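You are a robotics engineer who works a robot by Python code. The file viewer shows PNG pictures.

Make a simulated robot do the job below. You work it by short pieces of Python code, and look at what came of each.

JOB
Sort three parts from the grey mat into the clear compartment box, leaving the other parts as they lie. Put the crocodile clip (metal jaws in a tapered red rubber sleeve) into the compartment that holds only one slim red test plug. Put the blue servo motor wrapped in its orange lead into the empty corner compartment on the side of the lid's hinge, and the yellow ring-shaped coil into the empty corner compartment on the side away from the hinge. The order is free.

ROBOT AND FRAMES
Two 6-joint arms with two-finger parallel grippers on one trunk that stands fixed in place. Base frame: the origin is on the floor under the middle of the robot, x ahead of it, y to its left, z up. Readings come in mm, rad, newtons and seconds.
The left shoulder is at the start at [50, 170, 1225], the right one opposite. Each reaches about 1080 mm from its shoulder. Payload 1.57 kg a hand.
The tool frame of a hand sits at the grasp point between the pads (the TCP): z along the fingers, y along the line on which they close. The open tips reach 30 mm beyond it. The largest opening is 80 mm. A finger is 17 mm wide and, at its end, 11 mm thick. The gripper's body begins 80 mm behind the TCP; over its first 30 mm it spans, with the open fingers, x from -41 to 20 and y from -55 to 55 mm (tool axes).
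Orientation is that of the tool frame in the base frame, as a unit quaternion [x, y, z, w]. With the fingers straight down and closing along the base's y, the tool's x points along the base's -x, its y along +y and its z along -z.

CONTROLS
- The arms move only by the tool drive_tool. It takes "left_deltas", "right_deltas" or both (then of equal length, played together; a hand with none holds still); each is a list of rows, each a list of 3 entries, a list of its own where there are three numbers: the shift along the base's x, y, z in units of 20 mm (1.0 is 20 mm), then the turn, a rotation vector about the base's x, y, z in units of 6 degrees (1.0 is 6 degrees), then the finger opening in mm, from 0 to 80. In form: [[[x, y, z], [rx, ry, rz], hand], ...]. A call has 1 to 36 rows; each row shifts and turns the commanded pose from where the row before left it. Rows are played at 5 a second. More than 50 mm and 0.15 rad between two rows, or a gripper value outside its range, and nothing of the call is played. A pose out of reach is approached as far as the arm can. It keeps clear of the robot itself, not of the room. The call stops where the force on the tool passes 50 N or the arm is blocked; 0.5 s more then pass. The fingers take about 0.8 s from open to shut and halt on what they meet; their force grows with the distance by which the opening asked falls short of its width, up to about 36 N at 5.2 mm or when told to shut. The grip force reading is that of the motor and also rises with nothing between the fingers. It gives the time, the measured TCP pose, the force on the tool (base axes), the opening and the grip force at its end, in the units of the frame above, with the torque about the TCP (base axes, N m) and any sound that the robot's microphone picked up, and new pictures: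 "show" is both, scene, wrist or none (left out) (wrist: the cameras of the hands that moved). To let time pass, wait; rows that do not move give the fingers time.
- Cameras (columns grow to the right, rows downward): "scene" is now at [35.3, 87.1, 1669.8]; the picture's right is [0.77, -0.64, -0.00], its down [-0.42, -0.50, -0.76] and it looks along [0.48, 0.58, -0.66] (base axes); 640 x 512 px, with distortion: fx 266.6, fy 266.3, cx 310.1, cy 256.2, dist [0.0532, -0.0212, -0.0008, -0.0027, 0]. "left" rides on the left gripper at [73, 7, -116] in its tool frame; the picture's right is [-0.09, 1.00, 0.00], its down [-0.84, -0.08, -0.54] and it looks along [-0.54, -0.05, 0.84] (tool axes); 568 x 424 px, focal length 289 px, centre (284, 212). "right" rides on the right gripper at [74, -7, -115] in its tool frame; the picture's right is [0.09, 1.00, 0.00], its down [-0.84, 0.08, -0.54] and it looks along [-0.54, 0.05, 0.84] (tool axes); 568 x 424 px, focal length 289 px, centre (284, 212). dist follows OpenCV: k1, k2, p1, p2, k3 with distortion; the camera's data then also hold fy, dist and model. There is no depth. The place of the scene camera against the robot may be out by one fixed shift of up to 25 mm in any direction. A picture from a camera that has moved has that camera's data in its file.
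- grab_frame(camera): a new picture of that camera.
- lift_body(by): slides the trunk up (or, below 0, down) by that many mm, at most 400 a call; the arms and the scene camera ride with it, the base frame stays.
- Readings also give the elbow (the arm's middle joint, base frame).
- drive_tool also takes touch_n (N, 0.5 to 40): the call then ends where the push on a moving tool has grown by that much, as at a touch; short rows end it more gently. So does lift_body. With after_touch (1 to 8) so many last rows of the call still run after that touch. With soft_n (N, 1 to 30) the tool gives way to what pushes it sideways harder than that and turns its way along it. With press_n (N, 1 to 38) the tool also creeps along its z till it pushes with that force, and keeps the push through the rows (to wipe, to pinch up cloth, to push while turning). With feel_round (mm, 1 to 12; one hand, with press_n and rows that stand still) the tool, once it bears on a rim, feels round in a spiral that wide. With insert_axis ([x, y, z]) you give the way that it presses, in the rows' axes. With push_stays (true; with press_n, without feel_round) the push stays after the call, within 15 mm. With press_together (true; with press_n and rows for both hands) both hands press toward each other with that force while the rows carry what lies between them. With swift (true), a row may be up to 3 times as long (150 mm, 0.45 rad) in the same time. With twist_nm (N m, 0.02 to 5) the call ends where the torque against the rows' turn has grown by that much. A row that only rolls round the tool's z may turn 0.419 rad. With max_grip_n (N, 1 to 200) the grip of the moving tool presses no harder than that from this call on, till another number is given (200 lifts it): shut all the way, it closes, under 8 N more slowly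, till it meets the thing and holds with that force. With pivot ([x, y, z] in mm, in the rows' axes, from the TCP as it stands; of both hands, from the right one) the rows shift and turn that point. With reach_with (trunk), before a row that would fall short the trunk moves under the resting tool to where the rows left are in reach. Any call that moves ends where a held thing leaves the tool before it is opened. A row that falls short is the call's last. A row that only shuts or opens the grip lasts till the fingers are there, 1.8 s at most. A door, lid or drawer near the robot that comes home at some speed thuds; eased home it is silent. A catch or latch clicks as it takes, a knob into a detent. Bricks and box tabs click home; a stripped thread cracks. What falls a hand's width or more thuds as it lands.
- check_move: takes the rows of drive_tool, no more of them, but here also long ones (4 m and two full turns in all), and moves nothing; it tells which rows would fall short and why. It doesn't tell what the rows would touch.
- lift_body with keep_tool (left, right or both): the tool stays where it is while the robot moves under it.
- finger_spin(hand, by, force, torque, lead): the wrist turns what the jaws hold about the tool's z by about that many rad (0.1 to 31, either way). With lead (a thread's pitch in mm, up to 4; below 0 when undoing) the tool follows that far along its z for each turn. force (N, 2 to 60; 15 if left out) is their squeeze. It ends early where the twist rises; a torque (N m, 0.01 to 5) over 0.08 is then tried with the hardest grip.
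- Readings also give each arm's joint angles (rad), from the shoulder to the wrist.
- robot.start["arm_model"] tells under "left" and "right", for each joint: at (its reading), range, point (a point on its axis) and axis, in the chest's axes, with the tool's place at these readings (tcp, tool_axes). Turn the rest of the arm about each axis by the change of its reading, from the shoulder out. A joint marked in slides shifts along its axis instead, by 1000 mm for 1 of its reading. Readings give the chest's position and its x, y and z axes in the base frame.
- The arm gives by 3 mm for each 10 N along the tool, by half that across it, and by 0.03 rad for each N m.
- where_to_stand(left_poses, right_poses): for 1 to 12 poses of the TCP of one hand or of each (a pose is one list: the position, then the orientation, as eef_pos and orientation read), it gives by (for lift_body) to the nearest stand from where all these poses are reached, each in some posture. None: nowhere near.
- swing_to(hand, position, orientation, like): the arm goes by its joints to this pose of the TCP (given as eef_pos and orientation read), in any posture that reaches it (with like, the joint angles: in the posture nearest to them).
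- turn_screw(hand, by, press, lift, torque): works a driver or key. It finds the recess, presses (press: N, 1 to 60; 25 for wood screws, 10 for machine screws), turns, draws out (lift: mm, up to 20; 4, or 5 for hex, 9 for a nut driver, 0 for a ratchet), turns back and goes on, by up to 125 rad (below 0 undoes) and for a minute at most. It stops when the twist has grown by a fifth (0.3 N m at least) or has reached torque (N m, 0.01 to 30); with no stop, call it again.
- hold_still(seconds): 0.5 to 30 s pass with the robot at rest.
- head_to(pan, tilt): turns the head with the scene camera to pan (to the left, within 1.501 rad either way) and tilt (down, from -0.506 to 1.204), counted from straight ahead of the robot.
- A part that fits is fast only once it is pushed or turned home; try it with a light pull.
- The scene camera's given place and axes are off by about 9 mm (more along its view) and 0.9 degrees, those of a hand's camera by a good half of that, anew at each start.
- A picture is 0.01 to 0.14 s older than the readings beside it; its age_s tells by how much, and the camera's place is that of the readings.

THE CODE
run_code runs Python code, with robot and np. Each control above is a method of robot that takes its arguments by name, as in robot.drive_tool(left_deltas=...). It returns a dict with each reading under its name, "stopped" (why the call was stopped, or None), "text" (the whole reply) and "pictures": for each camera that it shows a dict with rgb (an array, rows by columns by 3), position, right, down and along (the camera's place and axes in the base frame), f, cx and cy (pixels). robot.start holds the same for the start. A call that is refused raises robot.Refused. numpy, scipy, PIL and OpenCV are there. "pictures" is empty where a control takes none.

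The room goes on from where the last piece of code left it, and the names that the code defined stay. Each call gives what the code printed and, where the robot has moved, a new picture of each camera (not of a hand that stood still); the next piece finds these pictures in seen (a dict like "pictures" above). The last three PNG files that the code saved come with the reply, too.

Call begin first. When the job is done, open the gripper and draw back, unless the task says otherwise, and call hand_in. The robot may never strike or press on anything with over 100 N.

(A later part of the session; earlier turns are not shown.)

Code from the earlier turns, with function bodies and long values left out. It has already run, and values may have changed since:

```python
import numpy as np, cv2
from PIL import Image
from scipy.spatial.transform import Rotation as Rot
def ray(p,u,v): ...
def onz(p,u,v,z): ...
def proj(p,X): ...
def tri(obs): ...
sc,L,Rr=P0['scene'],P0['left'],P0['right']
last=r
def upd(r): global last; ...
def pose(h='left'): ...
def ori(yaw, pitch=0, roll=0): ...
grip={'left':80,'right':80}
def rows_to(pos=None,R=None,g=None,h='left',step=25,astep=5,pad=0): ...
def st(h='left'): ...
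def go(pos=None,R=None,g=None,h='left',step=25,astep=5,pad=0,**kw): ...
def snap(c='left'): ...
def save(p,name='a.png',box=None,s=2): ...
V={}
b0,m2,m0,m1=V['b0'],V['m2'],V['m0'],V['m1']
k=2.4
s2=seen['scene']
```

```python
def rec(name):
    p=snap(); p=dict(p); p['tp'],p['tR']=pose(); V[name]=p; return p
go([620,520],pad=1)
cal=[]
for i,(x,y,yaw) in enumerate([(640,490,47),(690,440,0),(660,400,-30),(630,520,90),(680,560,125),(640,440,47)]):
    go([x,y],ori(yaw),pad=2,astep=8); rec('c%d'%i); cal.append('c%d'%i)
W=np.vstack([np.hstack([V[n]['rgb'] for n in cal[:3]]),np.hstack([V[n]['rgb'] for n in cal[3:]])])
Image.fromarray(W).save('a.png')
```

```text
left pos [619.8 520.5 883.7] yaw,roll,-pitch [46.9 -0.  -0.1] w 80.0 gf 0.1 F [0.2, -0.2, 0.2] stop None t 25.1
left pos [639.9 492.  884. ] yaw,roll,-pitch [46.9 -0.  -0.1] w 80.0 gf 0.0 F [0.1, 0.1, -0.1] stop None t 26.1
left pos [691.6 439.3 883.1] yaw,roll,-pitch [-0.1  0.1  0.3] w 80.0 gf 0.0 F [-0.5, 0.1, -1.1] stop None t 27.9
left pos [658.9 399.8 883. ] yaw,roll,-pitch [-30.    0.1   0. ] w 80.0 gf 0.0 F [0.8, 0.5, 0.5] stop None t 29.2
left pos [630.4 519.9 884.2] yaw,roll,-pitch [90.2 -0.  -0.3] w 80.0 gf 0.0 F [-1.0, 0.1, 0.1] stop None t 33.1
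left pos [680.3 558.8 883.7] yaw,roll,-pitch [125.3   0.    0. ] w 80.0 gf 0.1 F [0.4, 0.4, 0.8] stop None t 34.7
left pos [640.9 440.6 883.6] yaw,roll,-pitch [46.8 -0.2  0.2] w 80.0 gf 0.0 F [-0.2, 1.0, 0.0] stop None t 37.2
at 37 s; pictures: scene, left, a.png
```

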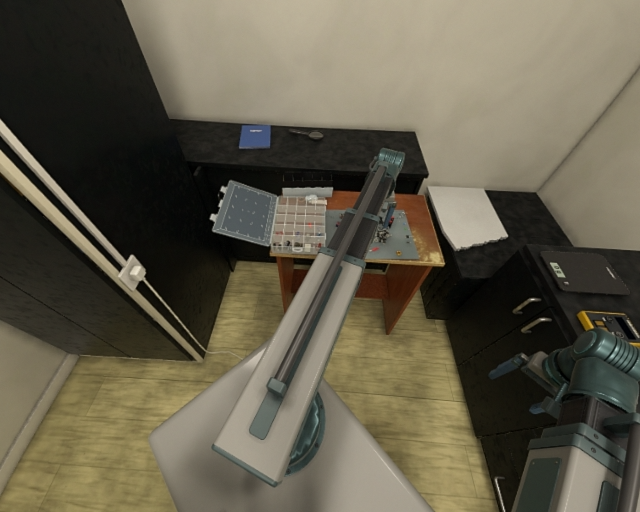

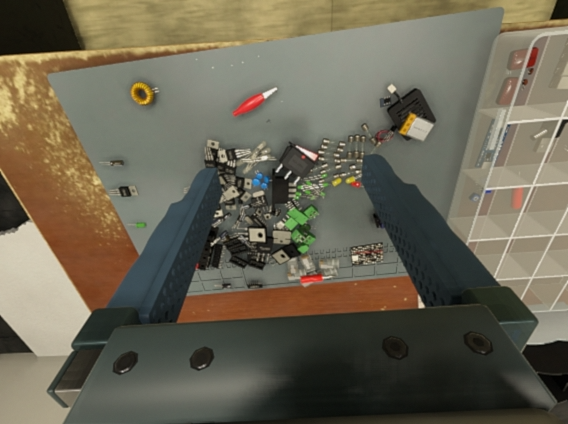

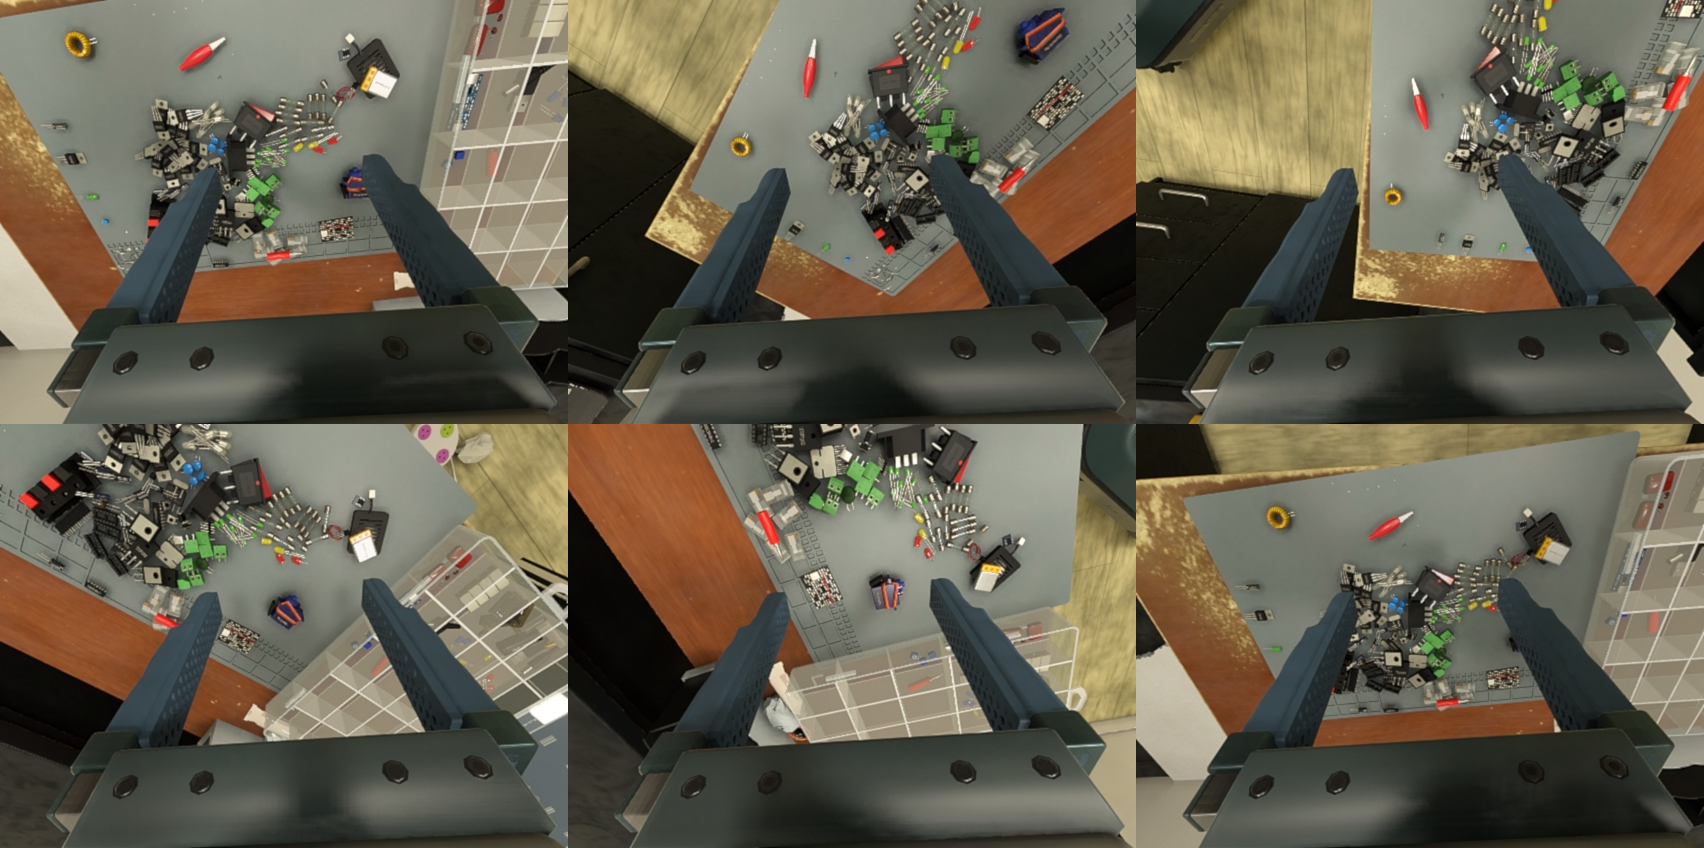

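```python
def gor(xy,R,**kw):
    # keep the wrist centre at its height
    p0,R0=pose()
    zw=(p0+R0.apply([0,0,-220]))[2]
    z=zw+R.apply([0,0,220])[2]
    return go([xy[0],xy[1],z],R,**kw)
gor([650,470],ori(47,-25),pad=2); rec('c6')
gor([620,500],ori(47,0,22),pad=2); rec('c7')
gor([700,460],ori(47,0,-22),pad=2); rec('c8')
gor([640,450],ori(47),pad=2); rec('c9')
cal=['c%d'%i for i in range(10)]
W=np.vstack([np.hstack([V[n]['rgb'] for n in cal[6:8]]),np.hstack([V[n]['rgb'] for n in cal[8:]])])
Image.fromarray(W).save('a.png')
for n in cal:
    p=V[n]; print(n,p['tR'].inv().apply(p['position']-p['tp']))
```

```text
left pos [642.  444.8 884. ] yaw,roll,-pitch [46.8 -0.1  2.7] w 80.0 gf 0.0 F [0.4, -0.2, -0.5] stop None t 38.0
left pos [639.4 449.3 883.7] yaw,roll,-pitch [46.9  2.   2.8] w 80.0 gf 0.0 F [0.0, -0.3, 0.5] stop None t 38.7
left pos [645.6 450.9 883.1] yaw,roll,-pitch [46.8 -0.1  2.4] w 80.0 gf 0.0 F [0.1, 0.8, -0.2] stop None t 39.3
left pos [639.8 448.5 883.1] yaw,roll,-pitch [47.3 -0.2 -0.1] w 80.0 gf 0.1 F [0.0, 0.8, 0.3] stop None t 40.1
c0 [  71.3    3.5 -117.5]
c1 [  73.     6.2 -118.1]
c2 [  71.2    5.9 -117.2]
c3 [  73.4    4.7 -117. ]
c4 [  73.8    4.6 -116.6]
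c5 [  73.8    6.3 -117.2]
c6 [  73.7    5.2 -116.8]
c7 [  71.5    7.8 -117.8]
c8 [  71.7    5.9 -118.6]
c9 [  71.9    5.7 -117.3]
at 40 s; pictures: scene, left, a.png
```

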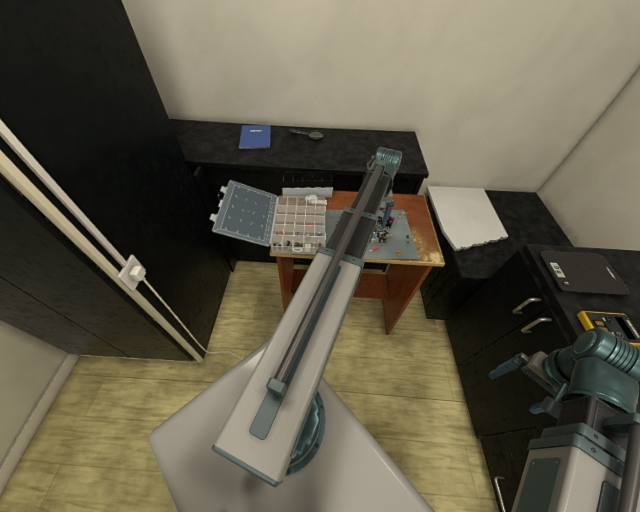

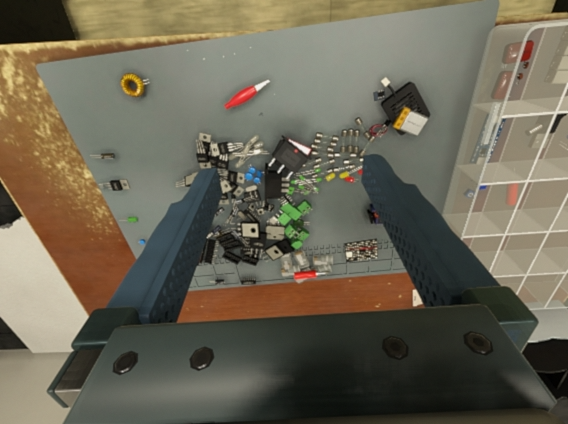

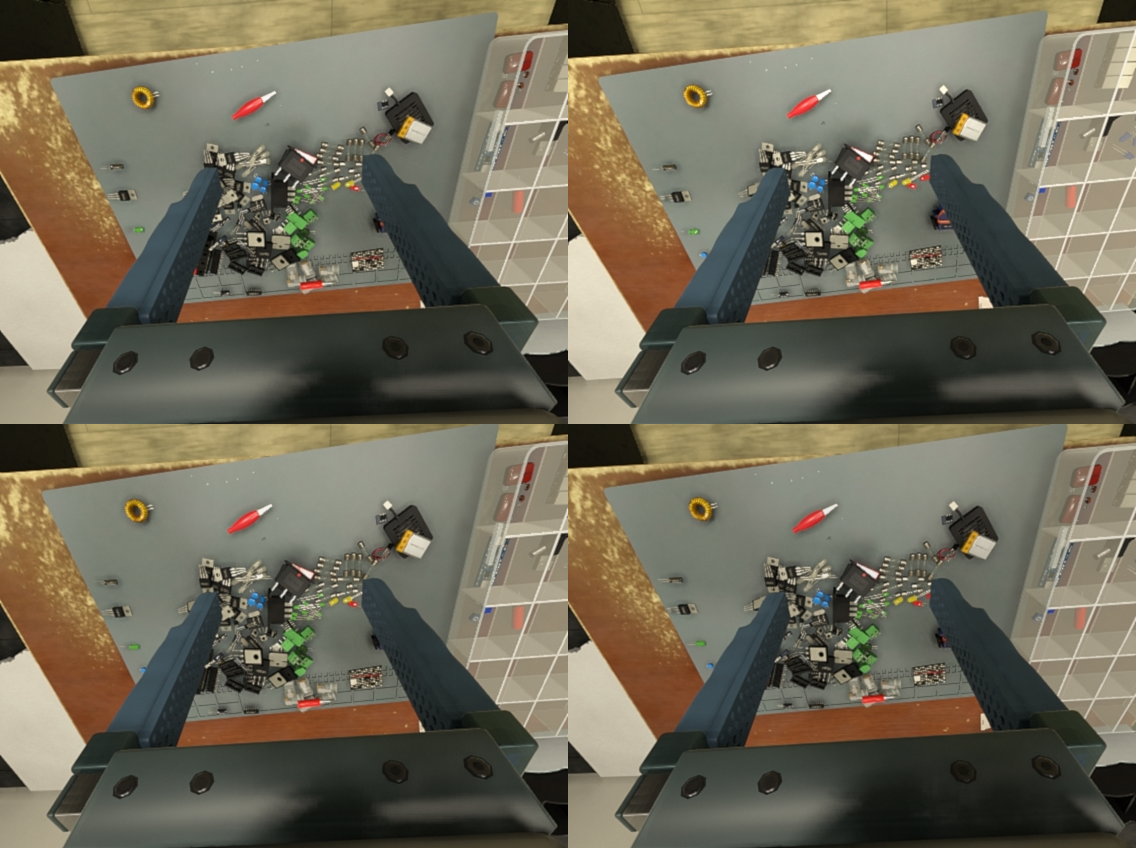

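```python
def gor(xy,R,h='left',step=25,astep=5,pad=2,g=None,**kw):
    p0,R0=pose(h)
    zw=(p0+R0.apply([0,0,-220]))[2]
    d=np.array(xy[:2],float)-p0[:2]
    rv=(R*R0.inv()).as_rotvec(degrees=True)
    n=int(min(36-pad,max(1,np.ceil(np.linalg.norm(d)/step),np.ceil(np.linalg.norm(rv)/astep))))
    if g is not None: grip[h]=g
    rows=[];zp=p0[2]
    for i in range(1,n+1):
        Ri=Rot.from_rotvec(rv*i/n,degrees=True)*R0
        z=zw+Ri.apply([0,0,220])[2]
        rows.append([[float(d[0]/n/20),float(d[1]/n/20),float((z-zp)/20)],list(map(float,rv/n/6)),float(grip[h])]); zp=z
    rows+=[[[0,0,0],[0,0,0],float(grip[h])]]*pad
    r=upd(robot.drive_tool(**{h+'_deltas':rows},**kw)); st(h); return r
r=gor([650,470],ori(47,-25)); rec('c6'); print(r['text'][:300])
gor([640,480],ori(47,0,22)); rec('c7')
gor([680,470],ori(47,0,-22)); rec('c8')
gor([640,450],ori(47)); rec('c9')
W=np.vstack([np.hstack([V[n]['rgb'] for n in cal[6:8]]),np.hstack([V[n]['rgb'] for n in cal[8:]])])
Image.fromarray(W).save('a.png')
```

```text
left pos [649.7 471.9 904.7] yaw,roll,-pitch [46.9 -0.3 25.2] w 80.0 gf 0.1 F [-0.6, -0.4, 0.0] stop None t 42.0
clock: 42.0
left_eef_pos: [649.7, 471.9, 904.7]
left_orientation: [-0.388, 0.896, -0.089, -0.199]
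left_ft_force: [-0.6, -0.4, 0.0]
left_mean force: [0.08, 0.21, 0.58]
left_wrist_torque: [0.02, -0.02, 0.02]
left_width: 80.0
left_grasp_force: 0.1
left_joint angles: [0.51, 0.0, 0.164, 0.194, 0.145, -1.
left pos [640.6 480.  900.6] yaw,roll,-pitch [46.7 22.2 -0.2] w 80.0 gf 0.1 F [-0.5, -0.3, -0.6] stop None t 44.0
left pos [679.7 469.5 900.3] yaw,roll,-pitch [ 47.5 -22.1   0.2] w 80.0 gf 0.1 F [-0.3, -0.7, 0.6] stop None t 46.4
left pos [639.6 451.6 883.4] yaw,roll,-pitch [46.8 -0.   0.3] w 80.0 gf 0.0 F [-0.9, 0.0, -0.1] stop None t 47.8
at 48 s; pictures: scene, a.png
```

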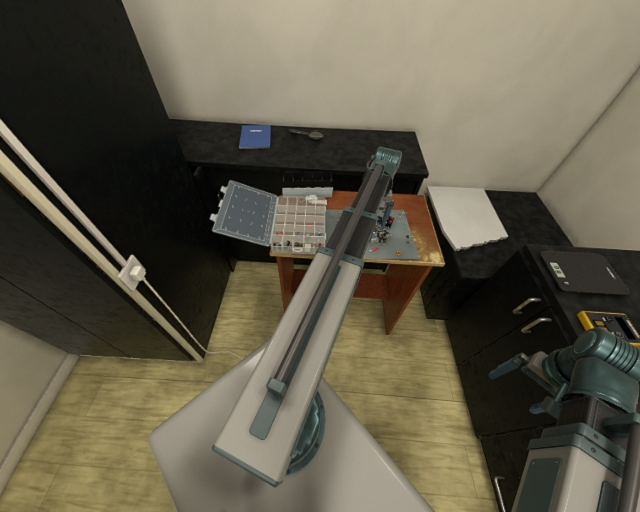

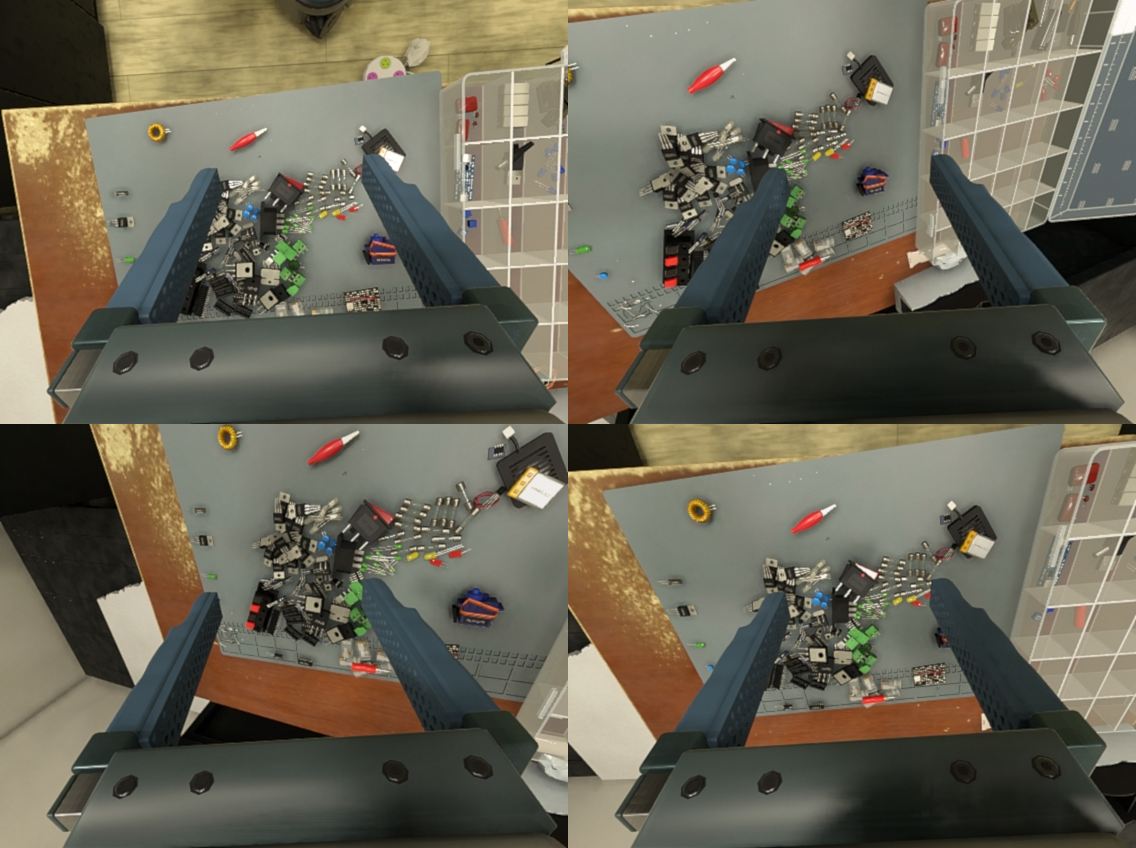

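```python
from scipy.optimize import least_squares
import itertools,time
def camR(p): 
    M=np.array([p['right'],p['down'],p['along']]).T
    U,_,Vt=np.linalg.svd(M); return U@Vt
def projN(p,X):
    c=(X-p['position'])@camR(p)
    return np.stack([p['cx']+p['f']*c[...,0]/c[...,2],p['cy']+p['f']*c[...,1]/c[...,2]],-1)
gm=np.full((424,568),255,np.uint8)
cv2.fillPoly(gm,[np.array([(0,424),(45,370),(70,310),(105,300),(165,200),(200,163),(224,163),(226,200),(185,312),(415,300),(358,190),(358,150),(390,150),(425,185),(480,282),(520,282),(545,320),(568,424)])],0)
def ortho(p,z,x0,y0,w,h,s,img=None,interp=cv2.INTER_CUBIC):
    xs,ys=np.meshgrid(x0+np.arange(w)/s,y0-np.arange(h)/s)
    uv=projN(p,np.stack([xs,ys,np.full_like(xs,z)],-1)).astype(np.float32)
    return cv2.remap(p['rgb'] if img is None else img,uv[...,0],uv[...,1],interp),uv
names=cal+['m2','b1','b2','b3','m0','m1','b0']
sift=cv2.SIFT_create(contrastThreshold=0.03)
F={}
for n in names:
    im,uv=ortho(V[n],750,450,750,900,1000,2)
    mk,_=ortho(V[n],750,450,750,900,1000,2,gm,cv2.INTER_NEAREST)
    mk=cv2.erode(mk,np.ones((13,13),np.uint8))
    kp,de=sift.detectAndCompute(cv2.cvtColor(im,cv2.COLOR_RGB2GRAY),mk)
    xy=np.array([k.pt for k in kp]); sz=np.array([k.size for k in kp])
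    ok=sz<14
    xy=xy[ok];de=de[ok]
    W3=np.c_[450+(xy[:,0]-0.25)/2,750-(xy[:,1]-0.25)/2,np.full(len(xy),750)]
    F[n]=(W3,projN(V[n],W3),de)
M=[]
bf=cv2.BFMatcher()
for a,b in itertools.combinations(range(len(names)),2):
    A,B=F[names[a]],F[names[b]]
    for m,m_ in bf.knnMatch(A[2],B[2],k=2):
        if m.distance<0.7*m_.distance and np.linalg.norm(A[0][m.queryIdx]-B[0][m.trainIdx])<14:
            M.append((a,b,*A[1][m.queryIdx],*B[1][m.trainIdx]))
M=np.array(M);print(len(M),np.bincount(M[:,:2].astype(int).ravel()))
C0=np.array([V[n]['position'] for n in names]);R0s=np.array([camR(V[n]) for n in names])
ia,ib=M[:,0].astype(int),M[:,1].astype(int)
def geo(x):
    dR=Rot.from_rotvec(x[3:6],degrees=True).as_matrix()
    e=x[6:].reshape(-1,6)
    C=C0+R0s@x[:3]+e[:,:3]
    Rs=Rot.from_rotvec(e[:,3:],degrees=True).as_matrix()@R0s@dR
    def dd(i,uv):
        d=np.c_[(uv[:,0]-283.5-0.5*0)/289.4,(uv[:,1]-211.5)/289.4,np.ones(len(uv))]
        d=np.einsum('nij,nj->ni',Rs[i],d); return d/np.linalg.norm(d,axis=1)[:,None]
    da,db=dd(ia,M[:,2:4]),dd(ib,M[:,4:6])
    bl=C[ib]-C[ia]
    n=np.cross(da,db); nn=np.linalg.norm(n,axis=1)
    dist=(bl*n).sum(1)/nn
    ta=(np.cross(bl,db)*n).sum(1)/nn**2
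    X=C[ia]+da*ta[:,None]
    return dist,X,nn,e
def res(x):
    dist,X,nn,e=geo(x)
    r=dist/0.5; r=np.sign(r)*np.sqrt(2*np.log1p(r*r/2))*0.5
    return np.r_[r*(nn>0.1),x[:3]/4,x[3:6]/0.5,(e[:,:3]/0.7).ravel(),(e[:,3:]/0.15).ravel()]
t=time.time()
sol=least_squares(res,np.zeros(6+6*len(names)),max_nfev=25)
np.set_printoptions(precision=2)
print(sol.x[:6],time.time()-t); print(sol.x[6:].reshape(-1,6))
dist,X,nn,e=geo(sol.x); print(np.median(abs(dist)),np.median(abs(geo(sol.x*0)[0])))
ok=(nn>0.3)&(abs(dist)<0.5); print(np.percentile(X[ok,2],[2,5,10,25,50,75,90]))
print(np.sqrt(np.diag(np.linalg.inv(sol.jac.T@sol.jac)))[:6])
```

```text
16370 [2846 2617 2779 1939  369 3149 2698 1425 3175 3285 2149  415  382  214
 2529 2167  602]
[-4.19  3.8  -2.47  0.13  0.25  0.11] 7.011197805404663
[[-1.55 -0.04 -0.68  0.03  0.08  0.07]
 [ 0.17 -0.72 -0.37  0.01  0.01  0.  ]
 [-0.19  0.85  0.6   0.05 -0.06 -0.05]
 [-0.11  0.32 -0.17  0.02 -0.04  0.03]
 [-0.22  0.    0.26 -0.03  0.06 -0.02]
 [ 0.21  0.47 -0.22 -0.05  0.04  0.04]
 [-0.86  0.43 -0.17  0.07  0.04 -0.06]
 [ 0.62 -0.07  0.2   0.1  -0.13  0.04]
 [ 0.53  0.69 -0.35 -0.04  0.08 -0.12]
 [-0.07 -0.37  0.16  0.03 -0.11  0.06]
 [ 0.62  0.08  1.35  0.06 -0.01  0.05]
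 [-0.32 -0.3  -0.55 -0.11  0.02  0.03]
 [ 0.44 -0.56 -0.48 -0.09  0.01 -0.04]
 [ 0.26 -0.35  0.44 -0.09 -0.14 -0.02]
 [ 0.25 -0.35 -0.54  0.04  0.07 -0.01]
 [ 0.35  0.13 -0.16  0.05  0.06 -0.09]
 [-0.13 -0.2   0.66 -0.05 -0.1  -0.05]]
0.12571111547665836 1.2514695655175818
[750.3  750.54 750.73 751.19 755.54 758.89 761.54]
[0.41 0.69 0.98 0.08 0.08 0.1 ]
at 48 s; pictures: none, as the robot has not moved
```

```python
CAL=sol.x[:6].copy()
EX={n:sol.x[6+6*i:12+6*i] for i,n in enumerate(names)}
def fix(p,e=None):
    R=camR(p); q=dict(p)
    q['position']=p['position']+R@CAL[:3]
    R2=R@Rot.from_rotvec(CAL[3:],degrees=True).as_matrix()
    if e is not None:
        q['position']=q['position']+e[:3]; R2=Rot.from_rotvec(e[3:],degrees=True).as_matrix()@R2
    q['right'],q['down'],q['along']=R2.T
    q['cx'],q['cy']=283.5,211.5
    return q
U={n:fix(V[n],EX.get(n)) for n in V}
# camera in tool frame
cp=np.mean([V[n]['tR'].inv().apply(U[n]['position']-V[n]['tp']) for n in cal],0)
cR=Rot.from_matrix([V[n]['tR'].inv().as_matrix()@camR(U[n]) for n in cal]).mean().as_matrix()
TC=dict(position=cp,right=cR[:,0],down=cR[:,1],along=cR[:,2],f=289.4,cx=283.5,cy=211.5)
print(cp,cR.T)
for y in(-40,40):
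    for x in(-8.5,0,8.5): print(x,y,proj(TC,[x,y,30]))
G={'b1':{(1,0):(552,316),(1,1):(673,304),(1,2):(800,292),(1,3):(929,279),(1,4):(1060,269),(1,5):(1191,258),(2,0):(581,469),(2,1):(688,460),(2,2):(800,450),(2,4):(1028,434),(2,5):(1141,426),(3,0):(604,590),(3,1):(700,583),(3,2):(799,576),(3,3):(901,569),(4,0):(622,687),(4,1):(709,682),(4,2):(799,676),(4,3):(888,670),(4,4):(979,665)},
'b2':{(2,0):(504,22),(2,1):(655,7),(3,0):(548,249),(3,1):(675,237),(3,2):(809,224),(3,3):(946,210),(3,4):(1086,198),(3,5):(1221,186),(4,0):(580,418),(4,1):(691,409),(4,2):(807,400),(4,3):(928,390),(4,4):(1048,380),(4,5):(1165,371),(5,1):(703,542),(5,2):(806,535)},
'b3':{(2,0):(121,58),(2,1):(264,42),(2,2):(413,25),(2,3):(567,9),(3,0):(218,275),(3,1):(339,264),(3,2):(468,251),(3,3):(599,238),(3,4):(732,226),(3,5):(864,214),(4,0):(290,440),(4,1):(397,431),(4,3):(625,411),(4,4):(742,402),(4,5):(857,394),(5,2):(541,549),(5,3):(644,543),(5,4):(747,536)},
'b0':{(1,0):(476,128),(1,1):(563,118),(1,2):(655,108),(1,3):(749,99),(1,4):(844,90),(1,5):(937,81),(2,0):(506,262),(2,1):(584,253),(2,2):(668,246),(2,3):(754,238),(2,4):(839,230),(2,5):(923,222),(3,0):(530,373),(3,1):(604,366),(3,2):(680,360),(3,3):(757,353),(3,4):(835,346),(3,5):(913,340),(4,0):(550,467),(4,1):(617,461),(4,2):(688,456),(4,3):(760,451),(4,4):(833,445),(5,2):(696,538),(5,3):(763,532),(5,4):(831,527)}}
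GP={}
for i in range(1,6):
    for j in range(6):
        o=[(U[n],(G[n][i,j][0]+.5)/2.4-.5,(G[n][i,j][1]+.5)/2.4-.5) for n in G if (i,j) in G[n]]
        if len(o)>1: GP[i,j],e=tri(o); print(i,j,GP[i,j],e)
save(V['c9'],'a.png',(150,130,450,330),4)
```

```text
[  71.72    1.11 -121.17] [[-0.09  1.   -0.01]
 [-0.84 -0.08 -0.54]
 [-0.54 -0.04  0.84]]
-8.5 -40 [225.57 192.68]
0 -40 [222.66 179.87]
8.5 -40 [219.59 166.35]
-8.5 40 [361.04 181.43]
0 40 [361.85 168.04]
8.5 40 [362.7  153.87]
1 0 [525.15 552.54 793.49] [0.1, 0.1]
1 1 [497.69 577.79 794.41] [0.1, 0.1]
1 2 [469.6  603.98 794.8 ] [0.1, 0.1]
1 3 [441.52 630.83 792.93] [0.2, 0.2]
1 4 [413.69 657.6  793.29] [0.1, 0.1]
1 5 [386.66 683.19 794.32] [0.2, 0.2]
2 0 [562.9  592.16 792.54] [0.2, 0.3, 0.1, 0.4]
2 1 [535.59 617.79 792.09] [0.3, 0.4, 0.2, 0.7]
2 2 [507.25 644.26 792.32] [0.4, 0.2, 0.5]
2 3 [479.08 671.15 791.13] [0.1, 0.1]
2 4 [451.11 696.39 795.13] [0.1, 0.1]
2 5 [424.25 721.54 795.99] [0.1, 0.1]
3 0 [600.31 632.   792.53] [0.5, 0.1, 0.3, 0.1]
3 1 [572.79 657.66 793.  ] [0.2, 0.3, 0.1, 0.5]
3 2 [544.72 684.11 793.07] [0.2, 0.1, 0.3, 0.2]
3 3 [516.32 710.33 793.8 ] [0.3, 0.2, 0.3, 0.4]
3 4 [488.39 736.83 793.57] [0.5, 0.2, 0.6]
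3 5 [461.15 763.2  792.52] [0.3, 0.2, 0.2]
4 0 [638.16 671.8  792.29] [0.6, 0.5, 0.3, 0.3]
4 1 [610.43 697.24 793.14] [0.3, 0.3, 0.5, 0.8]
4 2 [582.12 723.25 794.08] [0.2, 0.3, 0.4]
4 3 [554.21 750.49 793.15] [0.7, 0.6, 0.6, 0.4]
4 4 [526.13 777.09 793.27] [1.1, 0.3, 0.7, 0.3]
4 5 [498.76 804.49 791.4 ] [0.0, 0.0]
5 2 [619.7  763.29 792.67] [0.6, 0.7, 0.4]
5 3 [592.32 791.06 790.11] [0.2, 0.2]
5 4 [562.26 815.73 794.09] [0.3, 0.3]
at 48 s; pictures: a.png
```

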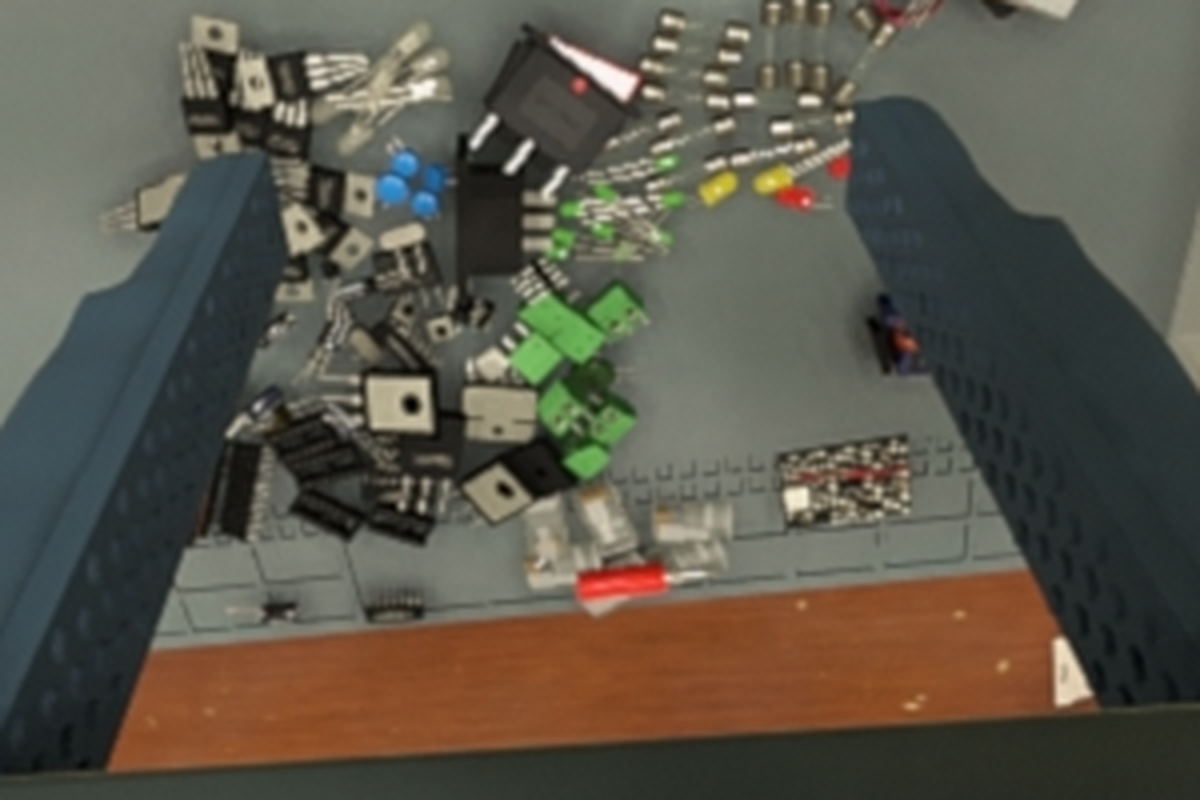

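```python
def onplane(p,u,v,ax,val):
    o,d=ray(p,u,v); return o+d*(val-o[ax])/d[ax]
for u,v in [(852,103),(900,97),(935,112),(960,140),(985,180),(1020,210),(1085,220),(1140,290),(1200,350)]:
    print('R',onplane(TC,150+u/4-.375,130+v/4-.375,0,8.5))
for u,v in [(265,153),(215,158),(190,175),(160,225),(130,280),(85,297),(50,360),(0,435)]:
    print('L',onplane(TC,150+u/4-.375,130+v/4-.375,0,8.5))
def rec(name):
    p=snap(); p=dict(p); p['tp'],p['tR']=pose(); V[name]=p; U[name]=fix(p); return U[name]
go([645,590],ori(47),pad=1)
upd(robot.lift_body(by=-45)); st()
rec('s0'); save(U['s0'],'a.png',(200,10,400,160),6)
go([600,545],pad=2)
rec('s1'); save(U['s1'],'b.png',(200,100,400,250),6)
```

```text
R [ 8.5  39.47 27.92]
R [ 8.5  46.12 28.55]
R [ 8.5  49.09 22.53]
R [ 8.5  49.48 13.3 ]
R [ 8.5  48.82  1.85]
R [ 8.5  50.06 -6.09]
R [ 8.5  55.8  -9.53]
R [  8.5   55.23 -24.24]
R [  8.5   55.89 -34.88]
L [  8.5  -41.79  28.29]
L [  8.5  -48.84  28.06]
L [  8.5  -51.12  22.98]
L [  8.5  -51.31   8.39]
L [  8.5  -51.11  -5.3 ]
L [  8.5  -55.39  -8.44]
L [  8.5  -54.92 -21.19]
L [  8.5  -55.31 -33.78]
left pos [645.4 590.2 882.7] yaw,roll,-pitch [47.03 -0.03 -0.36] w 80.0 gf 0.2 F [-0.9, -1.0, 1.2] stop None t 49.7
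left pos [645.2 589.7 837.6] yaw,roll,-pitch [47.03  0.12 -0.3 ] w 80.0 gf 0.1 F [-0.6, -0.5, 1.0] stop None t 50.8
left pos [598.5 544.7 839.2] yaw,roll,-pitch [47.03  0.12 -0.3 ] w 80.0 gf 0.2 F [0.2, -0.2, -0.9] stop None t 52.1
at 52 s; pictures: scene, right, left, a.png, b.png
```

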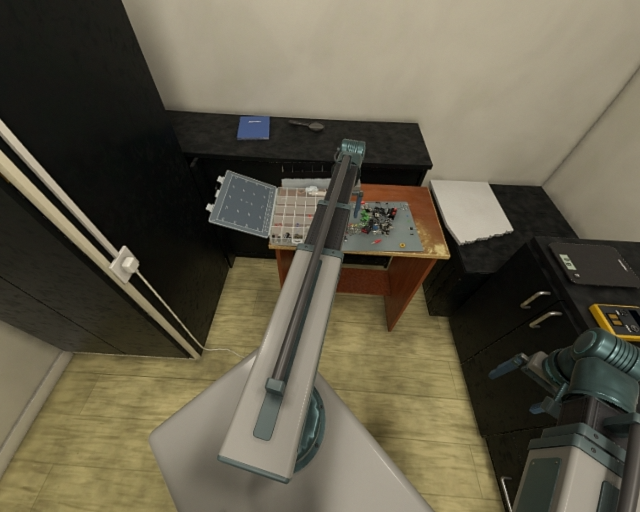

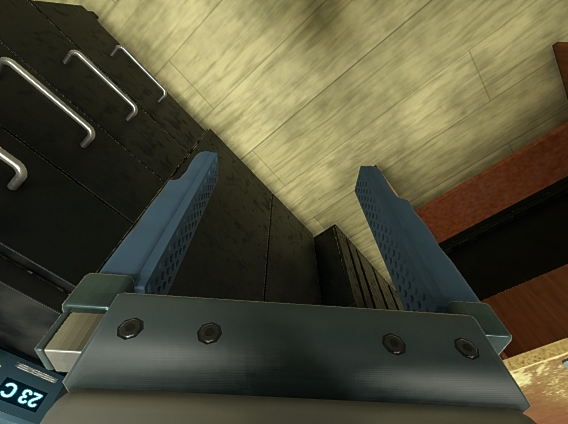

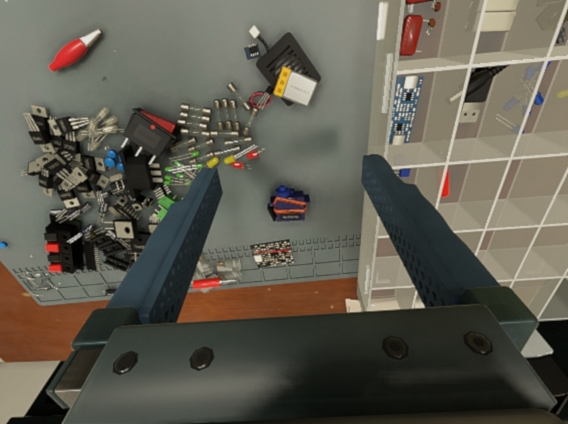

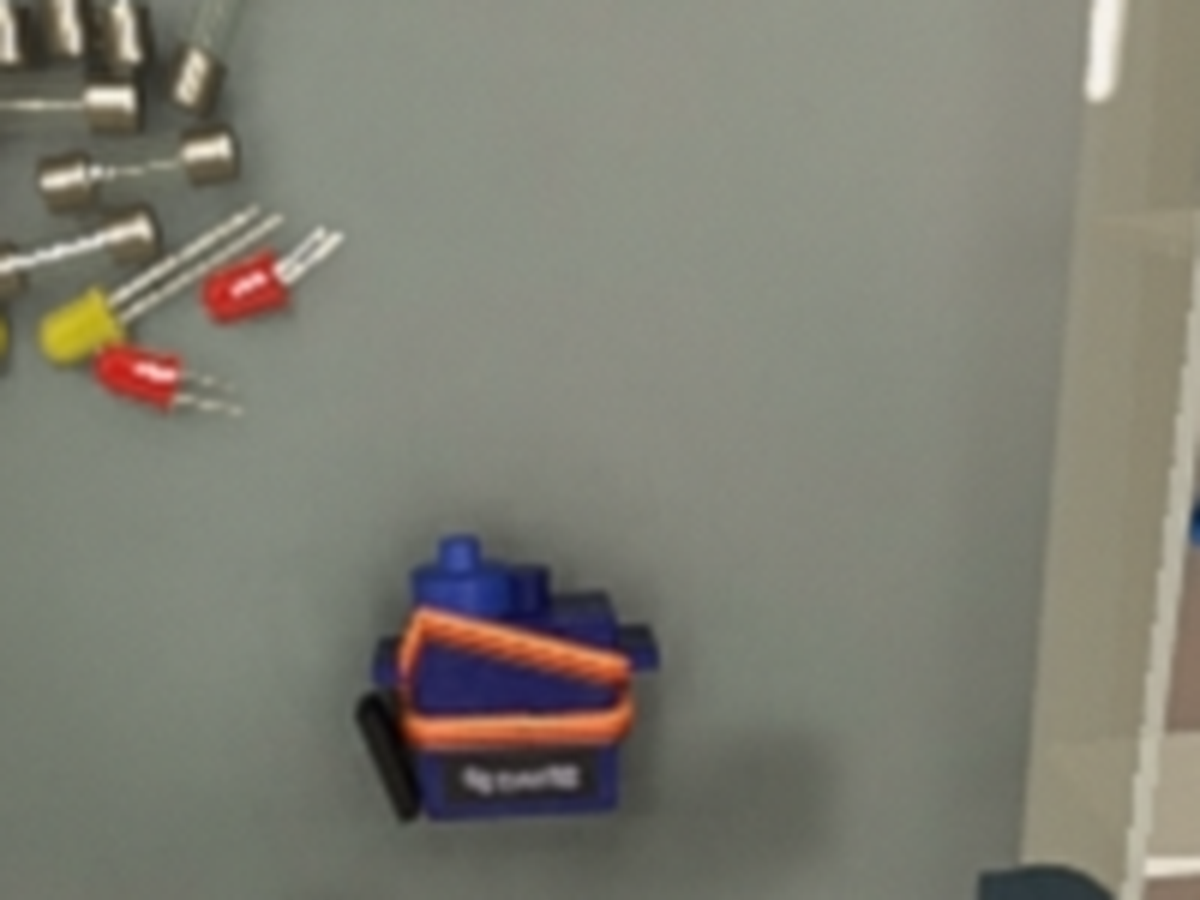

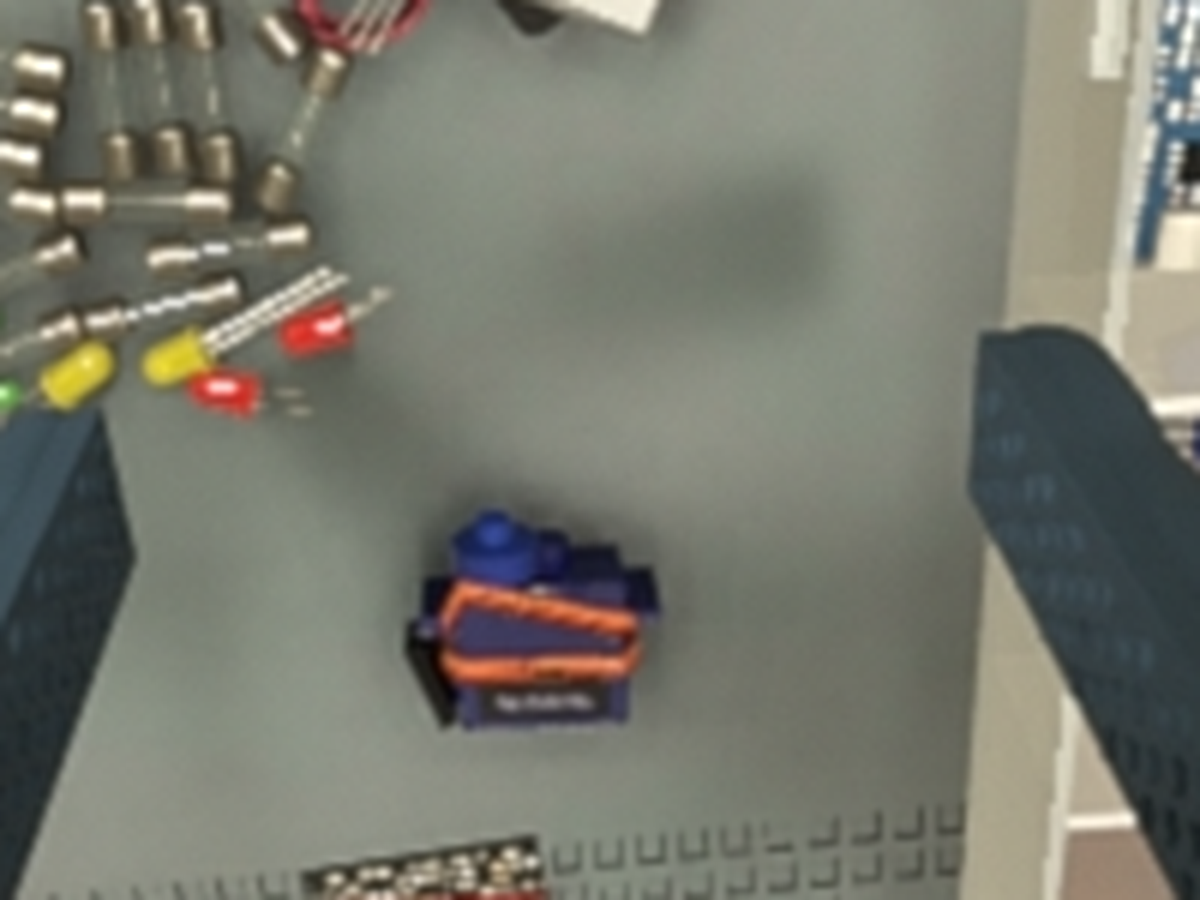

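```python
from PIL import ImageDraw
def top(p,c,z,yaw=46.6,half=30,s=12,marks=()):
    # picture: up = direction yaw (away from the robot), right = yaw-90
    a=np.radians(yaw); f=np.array([np.cos(a),np.sin(a),0]); r=np.array([np.sin(a),-np.cos(a),0])
    n=int(2*half*s); g=(np.arange(n)-n/2)/s
    xs,ys=np.meshgrid(g,-g)
    X=np.array([c[0],c[1],z])+xs[...,None]*r+ys[...,None]*f
    uv=projN(p,X).astype(np.float32)
    im=Image.fromarray(cv2.remap(p['rgb'],uv[...,0],uv[...,1],cv2.INTER_CUBIC)); d=ImageDraw.Draw(im)
    for t in range(-int(half)//10*10,int(half)+1,10):
        for t2 in range(-int(half)//10*10,int(half)+1,10):
            x,y=n/2+t*s,n/2-t2*s
            d.line([x-4,y,x+4,y],fill=(0,255,0) if t or t2 else (255,255,255));d.line([x,y-4,x,y+4],fill=(0,255,0) if t or t2 else (255,255,255))
    return np.array(im)
go([685,455],pad=2); rec('k0')
go([740,385],pad=2); rec('o0')
A=np.hstack([top(U['s0'],[635,580],762,s=10),top(U['b2'],[635,580],762,s=10)])
B=np.hstack([top(U['k0'],[645,408],755,s=10),top(U['o0'],[700,338],756,s=10)])
Image.fromarray(np.vstack([A,B])).save('a.png')
Image.fromarray(np.hstack([top(U['b2'],[540.1,651],755,s=8,half=40),top(U['b2'],[540.1,651],793,s=8,half=40)])).save('b.png')
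```

```text
left pos [683.5 455.6 838.8] yaw,roll,-pitch [47.03  0.12 -0.3 ] w 80.0 gf 0.0 F [-0.5, -1.3, -0.3] stop None t 54.2
left pos [733.9 393.9 838.3] yaw,roll,-pitch [47.03  0.12 -0.3 ] w 80.0 gf 0.1 F [0.3, 0.7, -0.2] stop None t 55.4
at 55 s; pictures: scene, left, a.png, b.png
```

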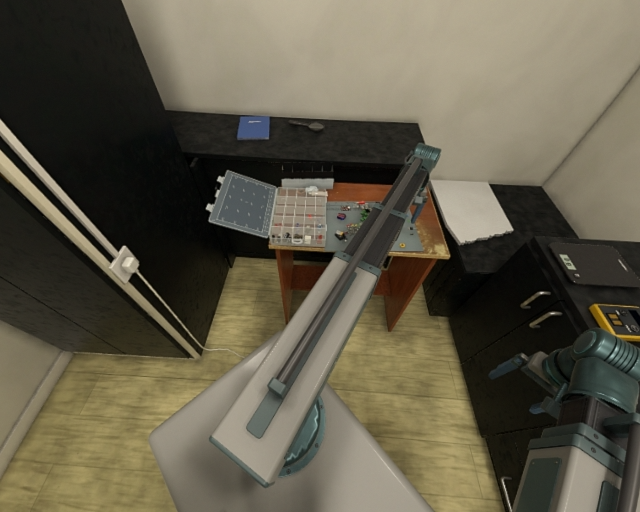

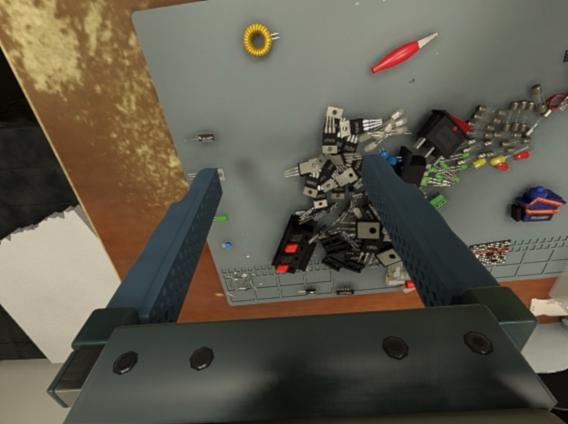

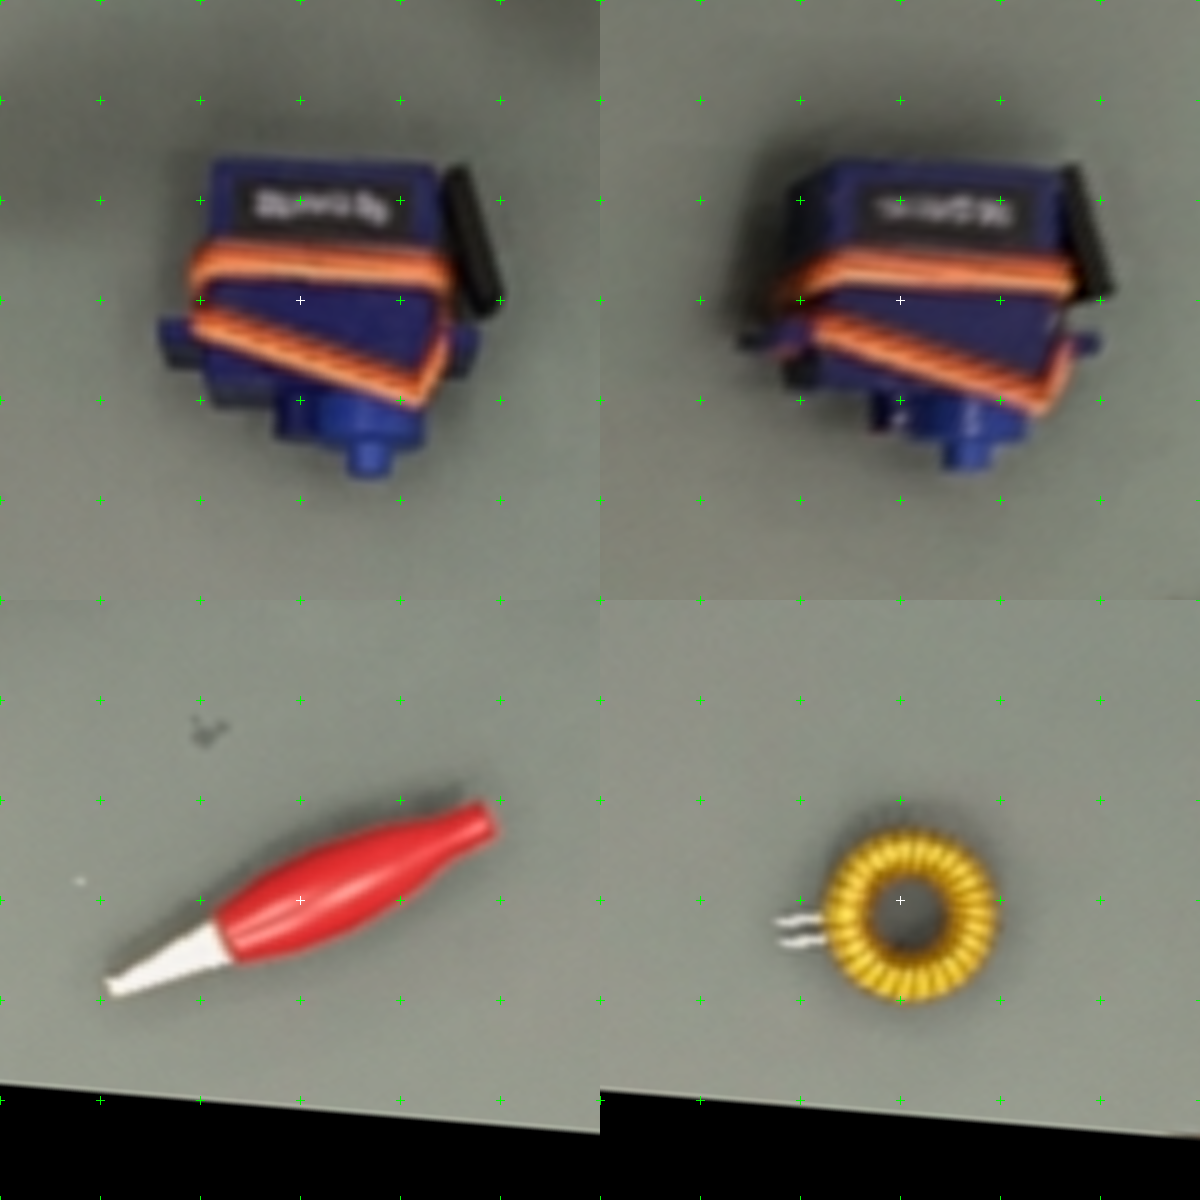

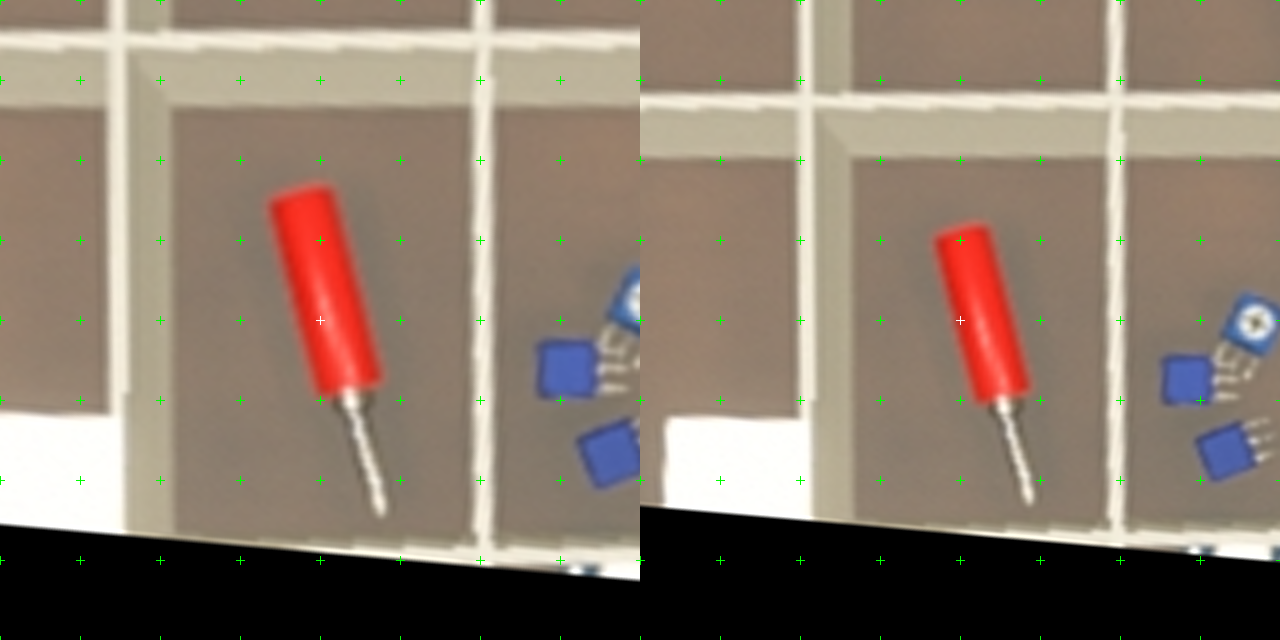

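```python
print(last['text'])
k=2.4
rr=np.array([np.sin(np.radians(46.6)),-np.cos(np.radians(46.6)),0]); ff=np.array([-rr[1],rr[0],0])
def rf(X): X=np.array(X,float); return np.array([X[:2]@rr[:2],X[:2]@ff[:2],X[2] if len(X)>2 else 0])
def xy(r,f): return (r*rr+f*ff)[:2]
for o in ([(U['b0'],531/k,677/k),(U['b2'],541/k,749/k)],[(U['b0'],880/k,634/k),(U['b3'],826/k,703/k)],[(U['b0'],531/k,634/k),(U['b2'],542/k,682/k)],[(U['b0'],875/k,592/k),(U['b3'],819/k,633/k)]):
    X,e=tri(o);print(X,e,rf(X))
for key in GP: print(key,rf(GP[key]))
print('coil',[onz(U[n],*uv,756) for n,uv in [('o0',(257.5,39.5))]])
```

```text
clock: 55.4
left_eef_pos: [733.9, 393.9, 838.3]
left_orientation: [-0.399, 0.917, 0.002, 0.002]
left_ft_force: [0.3, 0.7, -0.2]
left_wrist_torque: [0.01, -0.03, 0.01]
left_width: 80.0
left_grasp_force: 0.1
left_joint angles: [0.314, 0.0, 0.147, 0.171, -0.005, -1.566, 0.508]
left_elbow: [638.5, 362.0, 1057.8]
left hand out of reach, approached as far as the arm can: row 4 (row 4: the arm can't take that pose from this posture; short by 12.0 mm and 0.0 rad)
right_eef_pos: [481.3, -109.4, 838.3]
right_orientation: [0.0, 1.0, -0.001, -0.001]
right_ft_force: [0.3, -0.7, -0.8]
right_wrist_torque: [0.05, -0.01, 0.01]
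right_width: 80.1
right_grasp_force: 0.0
right_joint angles: [-0.14, 0.0, 0.002, 0.031, 0.0, -1.571, 0.14]
right_elbow: [381.8, -124.3, 1061.9]
left joints allow a turn about the tool's z of: [3.491, -2.443]
trunk travel left (down, up): [-565.0, 405.0]
chest position: [1.6, 1.3, 1059.7]
chest axes: [[1.0, 0.0001, -0.0012], [-0.0001, 1.0, -0.0004], [0.0012, 0.0004, 1.0]]
head pan, tilt: [0.848, 0.899]
[748.18 742.27 824.38] [0.8, 0.8] [  33.61 1053.38  824.38]
[582.17 872.33 827.39] [0.5, 0.5] [-176.37 1033.82  827.39]
[735.1  729.47 806.14] [0.5, 0.5] [  32.9  1035.09  806.14]
[573.63 866.19 801.79] [0.1, 0.1] [-178.37 1023.49  801.79]
(1, 0) [  1.91 762.29 793.49]
(1, 1) [-35.38 761.76 794.41]
(1, 2) [-73.79 761.5  794.8 ]
(1, 3) [-112.64  761.7   792.93]
(1, 4) [-151.25  762.03  793.29]
(1, 5) [-188.47  762.05  794.32]
(2, 0) [  2.13 817.01 792.54]
(2, 1) [-35.33 816.87 792.09]
(2, 2) [-74.1  816.63 792.32]
(2, 3) [-113.06  816.81  791.13]
(2, 4) [-150.71  815.94  795.13]
(2, 5) [-187.51  815.75  795.99]
(3, 0) [  1.93 871.66 792.53]
(3, 1) [-35.7 871.4 793. ]
(3, 2) [-74.26 871.32 793.07]
(3, 3) [-112.91  870.86  793.8 ]
(3, 4) [-151.42  870.93  793.57]
(3, 5) [-189.32  871.37  792.52]
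(4, 0) [  2.08 926.59 792.29]
(4, 1) [-35.55 926.02 793.14]
(4, 2) [-73.98 925.46 794.08]
(4, 3) [-112.98  926.07  793.15]
(4, 4) [-151.65  926.11  793.27]
(4, 5) [-190.37  927.21  791.4 ]
(5, 2) [-74.2  980.38 792.67]
(5, 3) [-113.16  981.74  790.11]
(5, 4) [-151.95  979.01  794.09]
coil [array([699.2, 336.2, 756. ])]
at 55 s; pictures: none, as the robot has not moved
```

```python
def goto(xy_,R,g=None,tol=1.2,n=3,**kw):
    for i in range(n):
        r=go(xy_,R,g=g,pad=2,**kw)
        if r['stopped']: break
        if np.linalg.norm(pose()[0][:2]-np.array(xy_[:2]))<tol and 'out of reach' not in r['text']: break
    return r
def up(by,**kw):
    r=upd(robot.lift_body(by=float(by),**kw)); st(); return r
def tcp_from(p):
    Rt=Rot.from_matrix(camR(p)@cR.T); return p['position']-Rt.apply(cp),Rt
goto([699.5,336.2],ori(-43.4),g=34,astep=8)
up(-35)
p=rec('o1'); print(tcp_from(p)[0])
save(p,'a.png',(200,90,400,240),5)
Image.fromarray(top(p,[699.5,336.2],755,s=12)).save('b.png')
```

```text
left pos [698.8 335.1 837.7] yaw,roll,-pitch [-43.43  -0.13   0.32] w 34.4 gf 0.0 F [-0.2, 0.2, 0.1] stop None t 58.3
left pos [699.6 336.4 839.8] yaw,roll,-pitch [-43.33  -0.06  -0.15] w 34.4 gf 0.1 F [-0.2, -0.5, -0.4] stop None t 59.0
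left pos [699.8 337.1 802.9] yaw,roll,-pitch [-43.33  -0.13  -0.3 ] w 34.4 gf 0.1 F [-0.2, 0.6, -0.2] stop None t 60.0
[702.19 337.33 804.08]
at 60 s; pictures: scene, right, left, a.png, b.png
```

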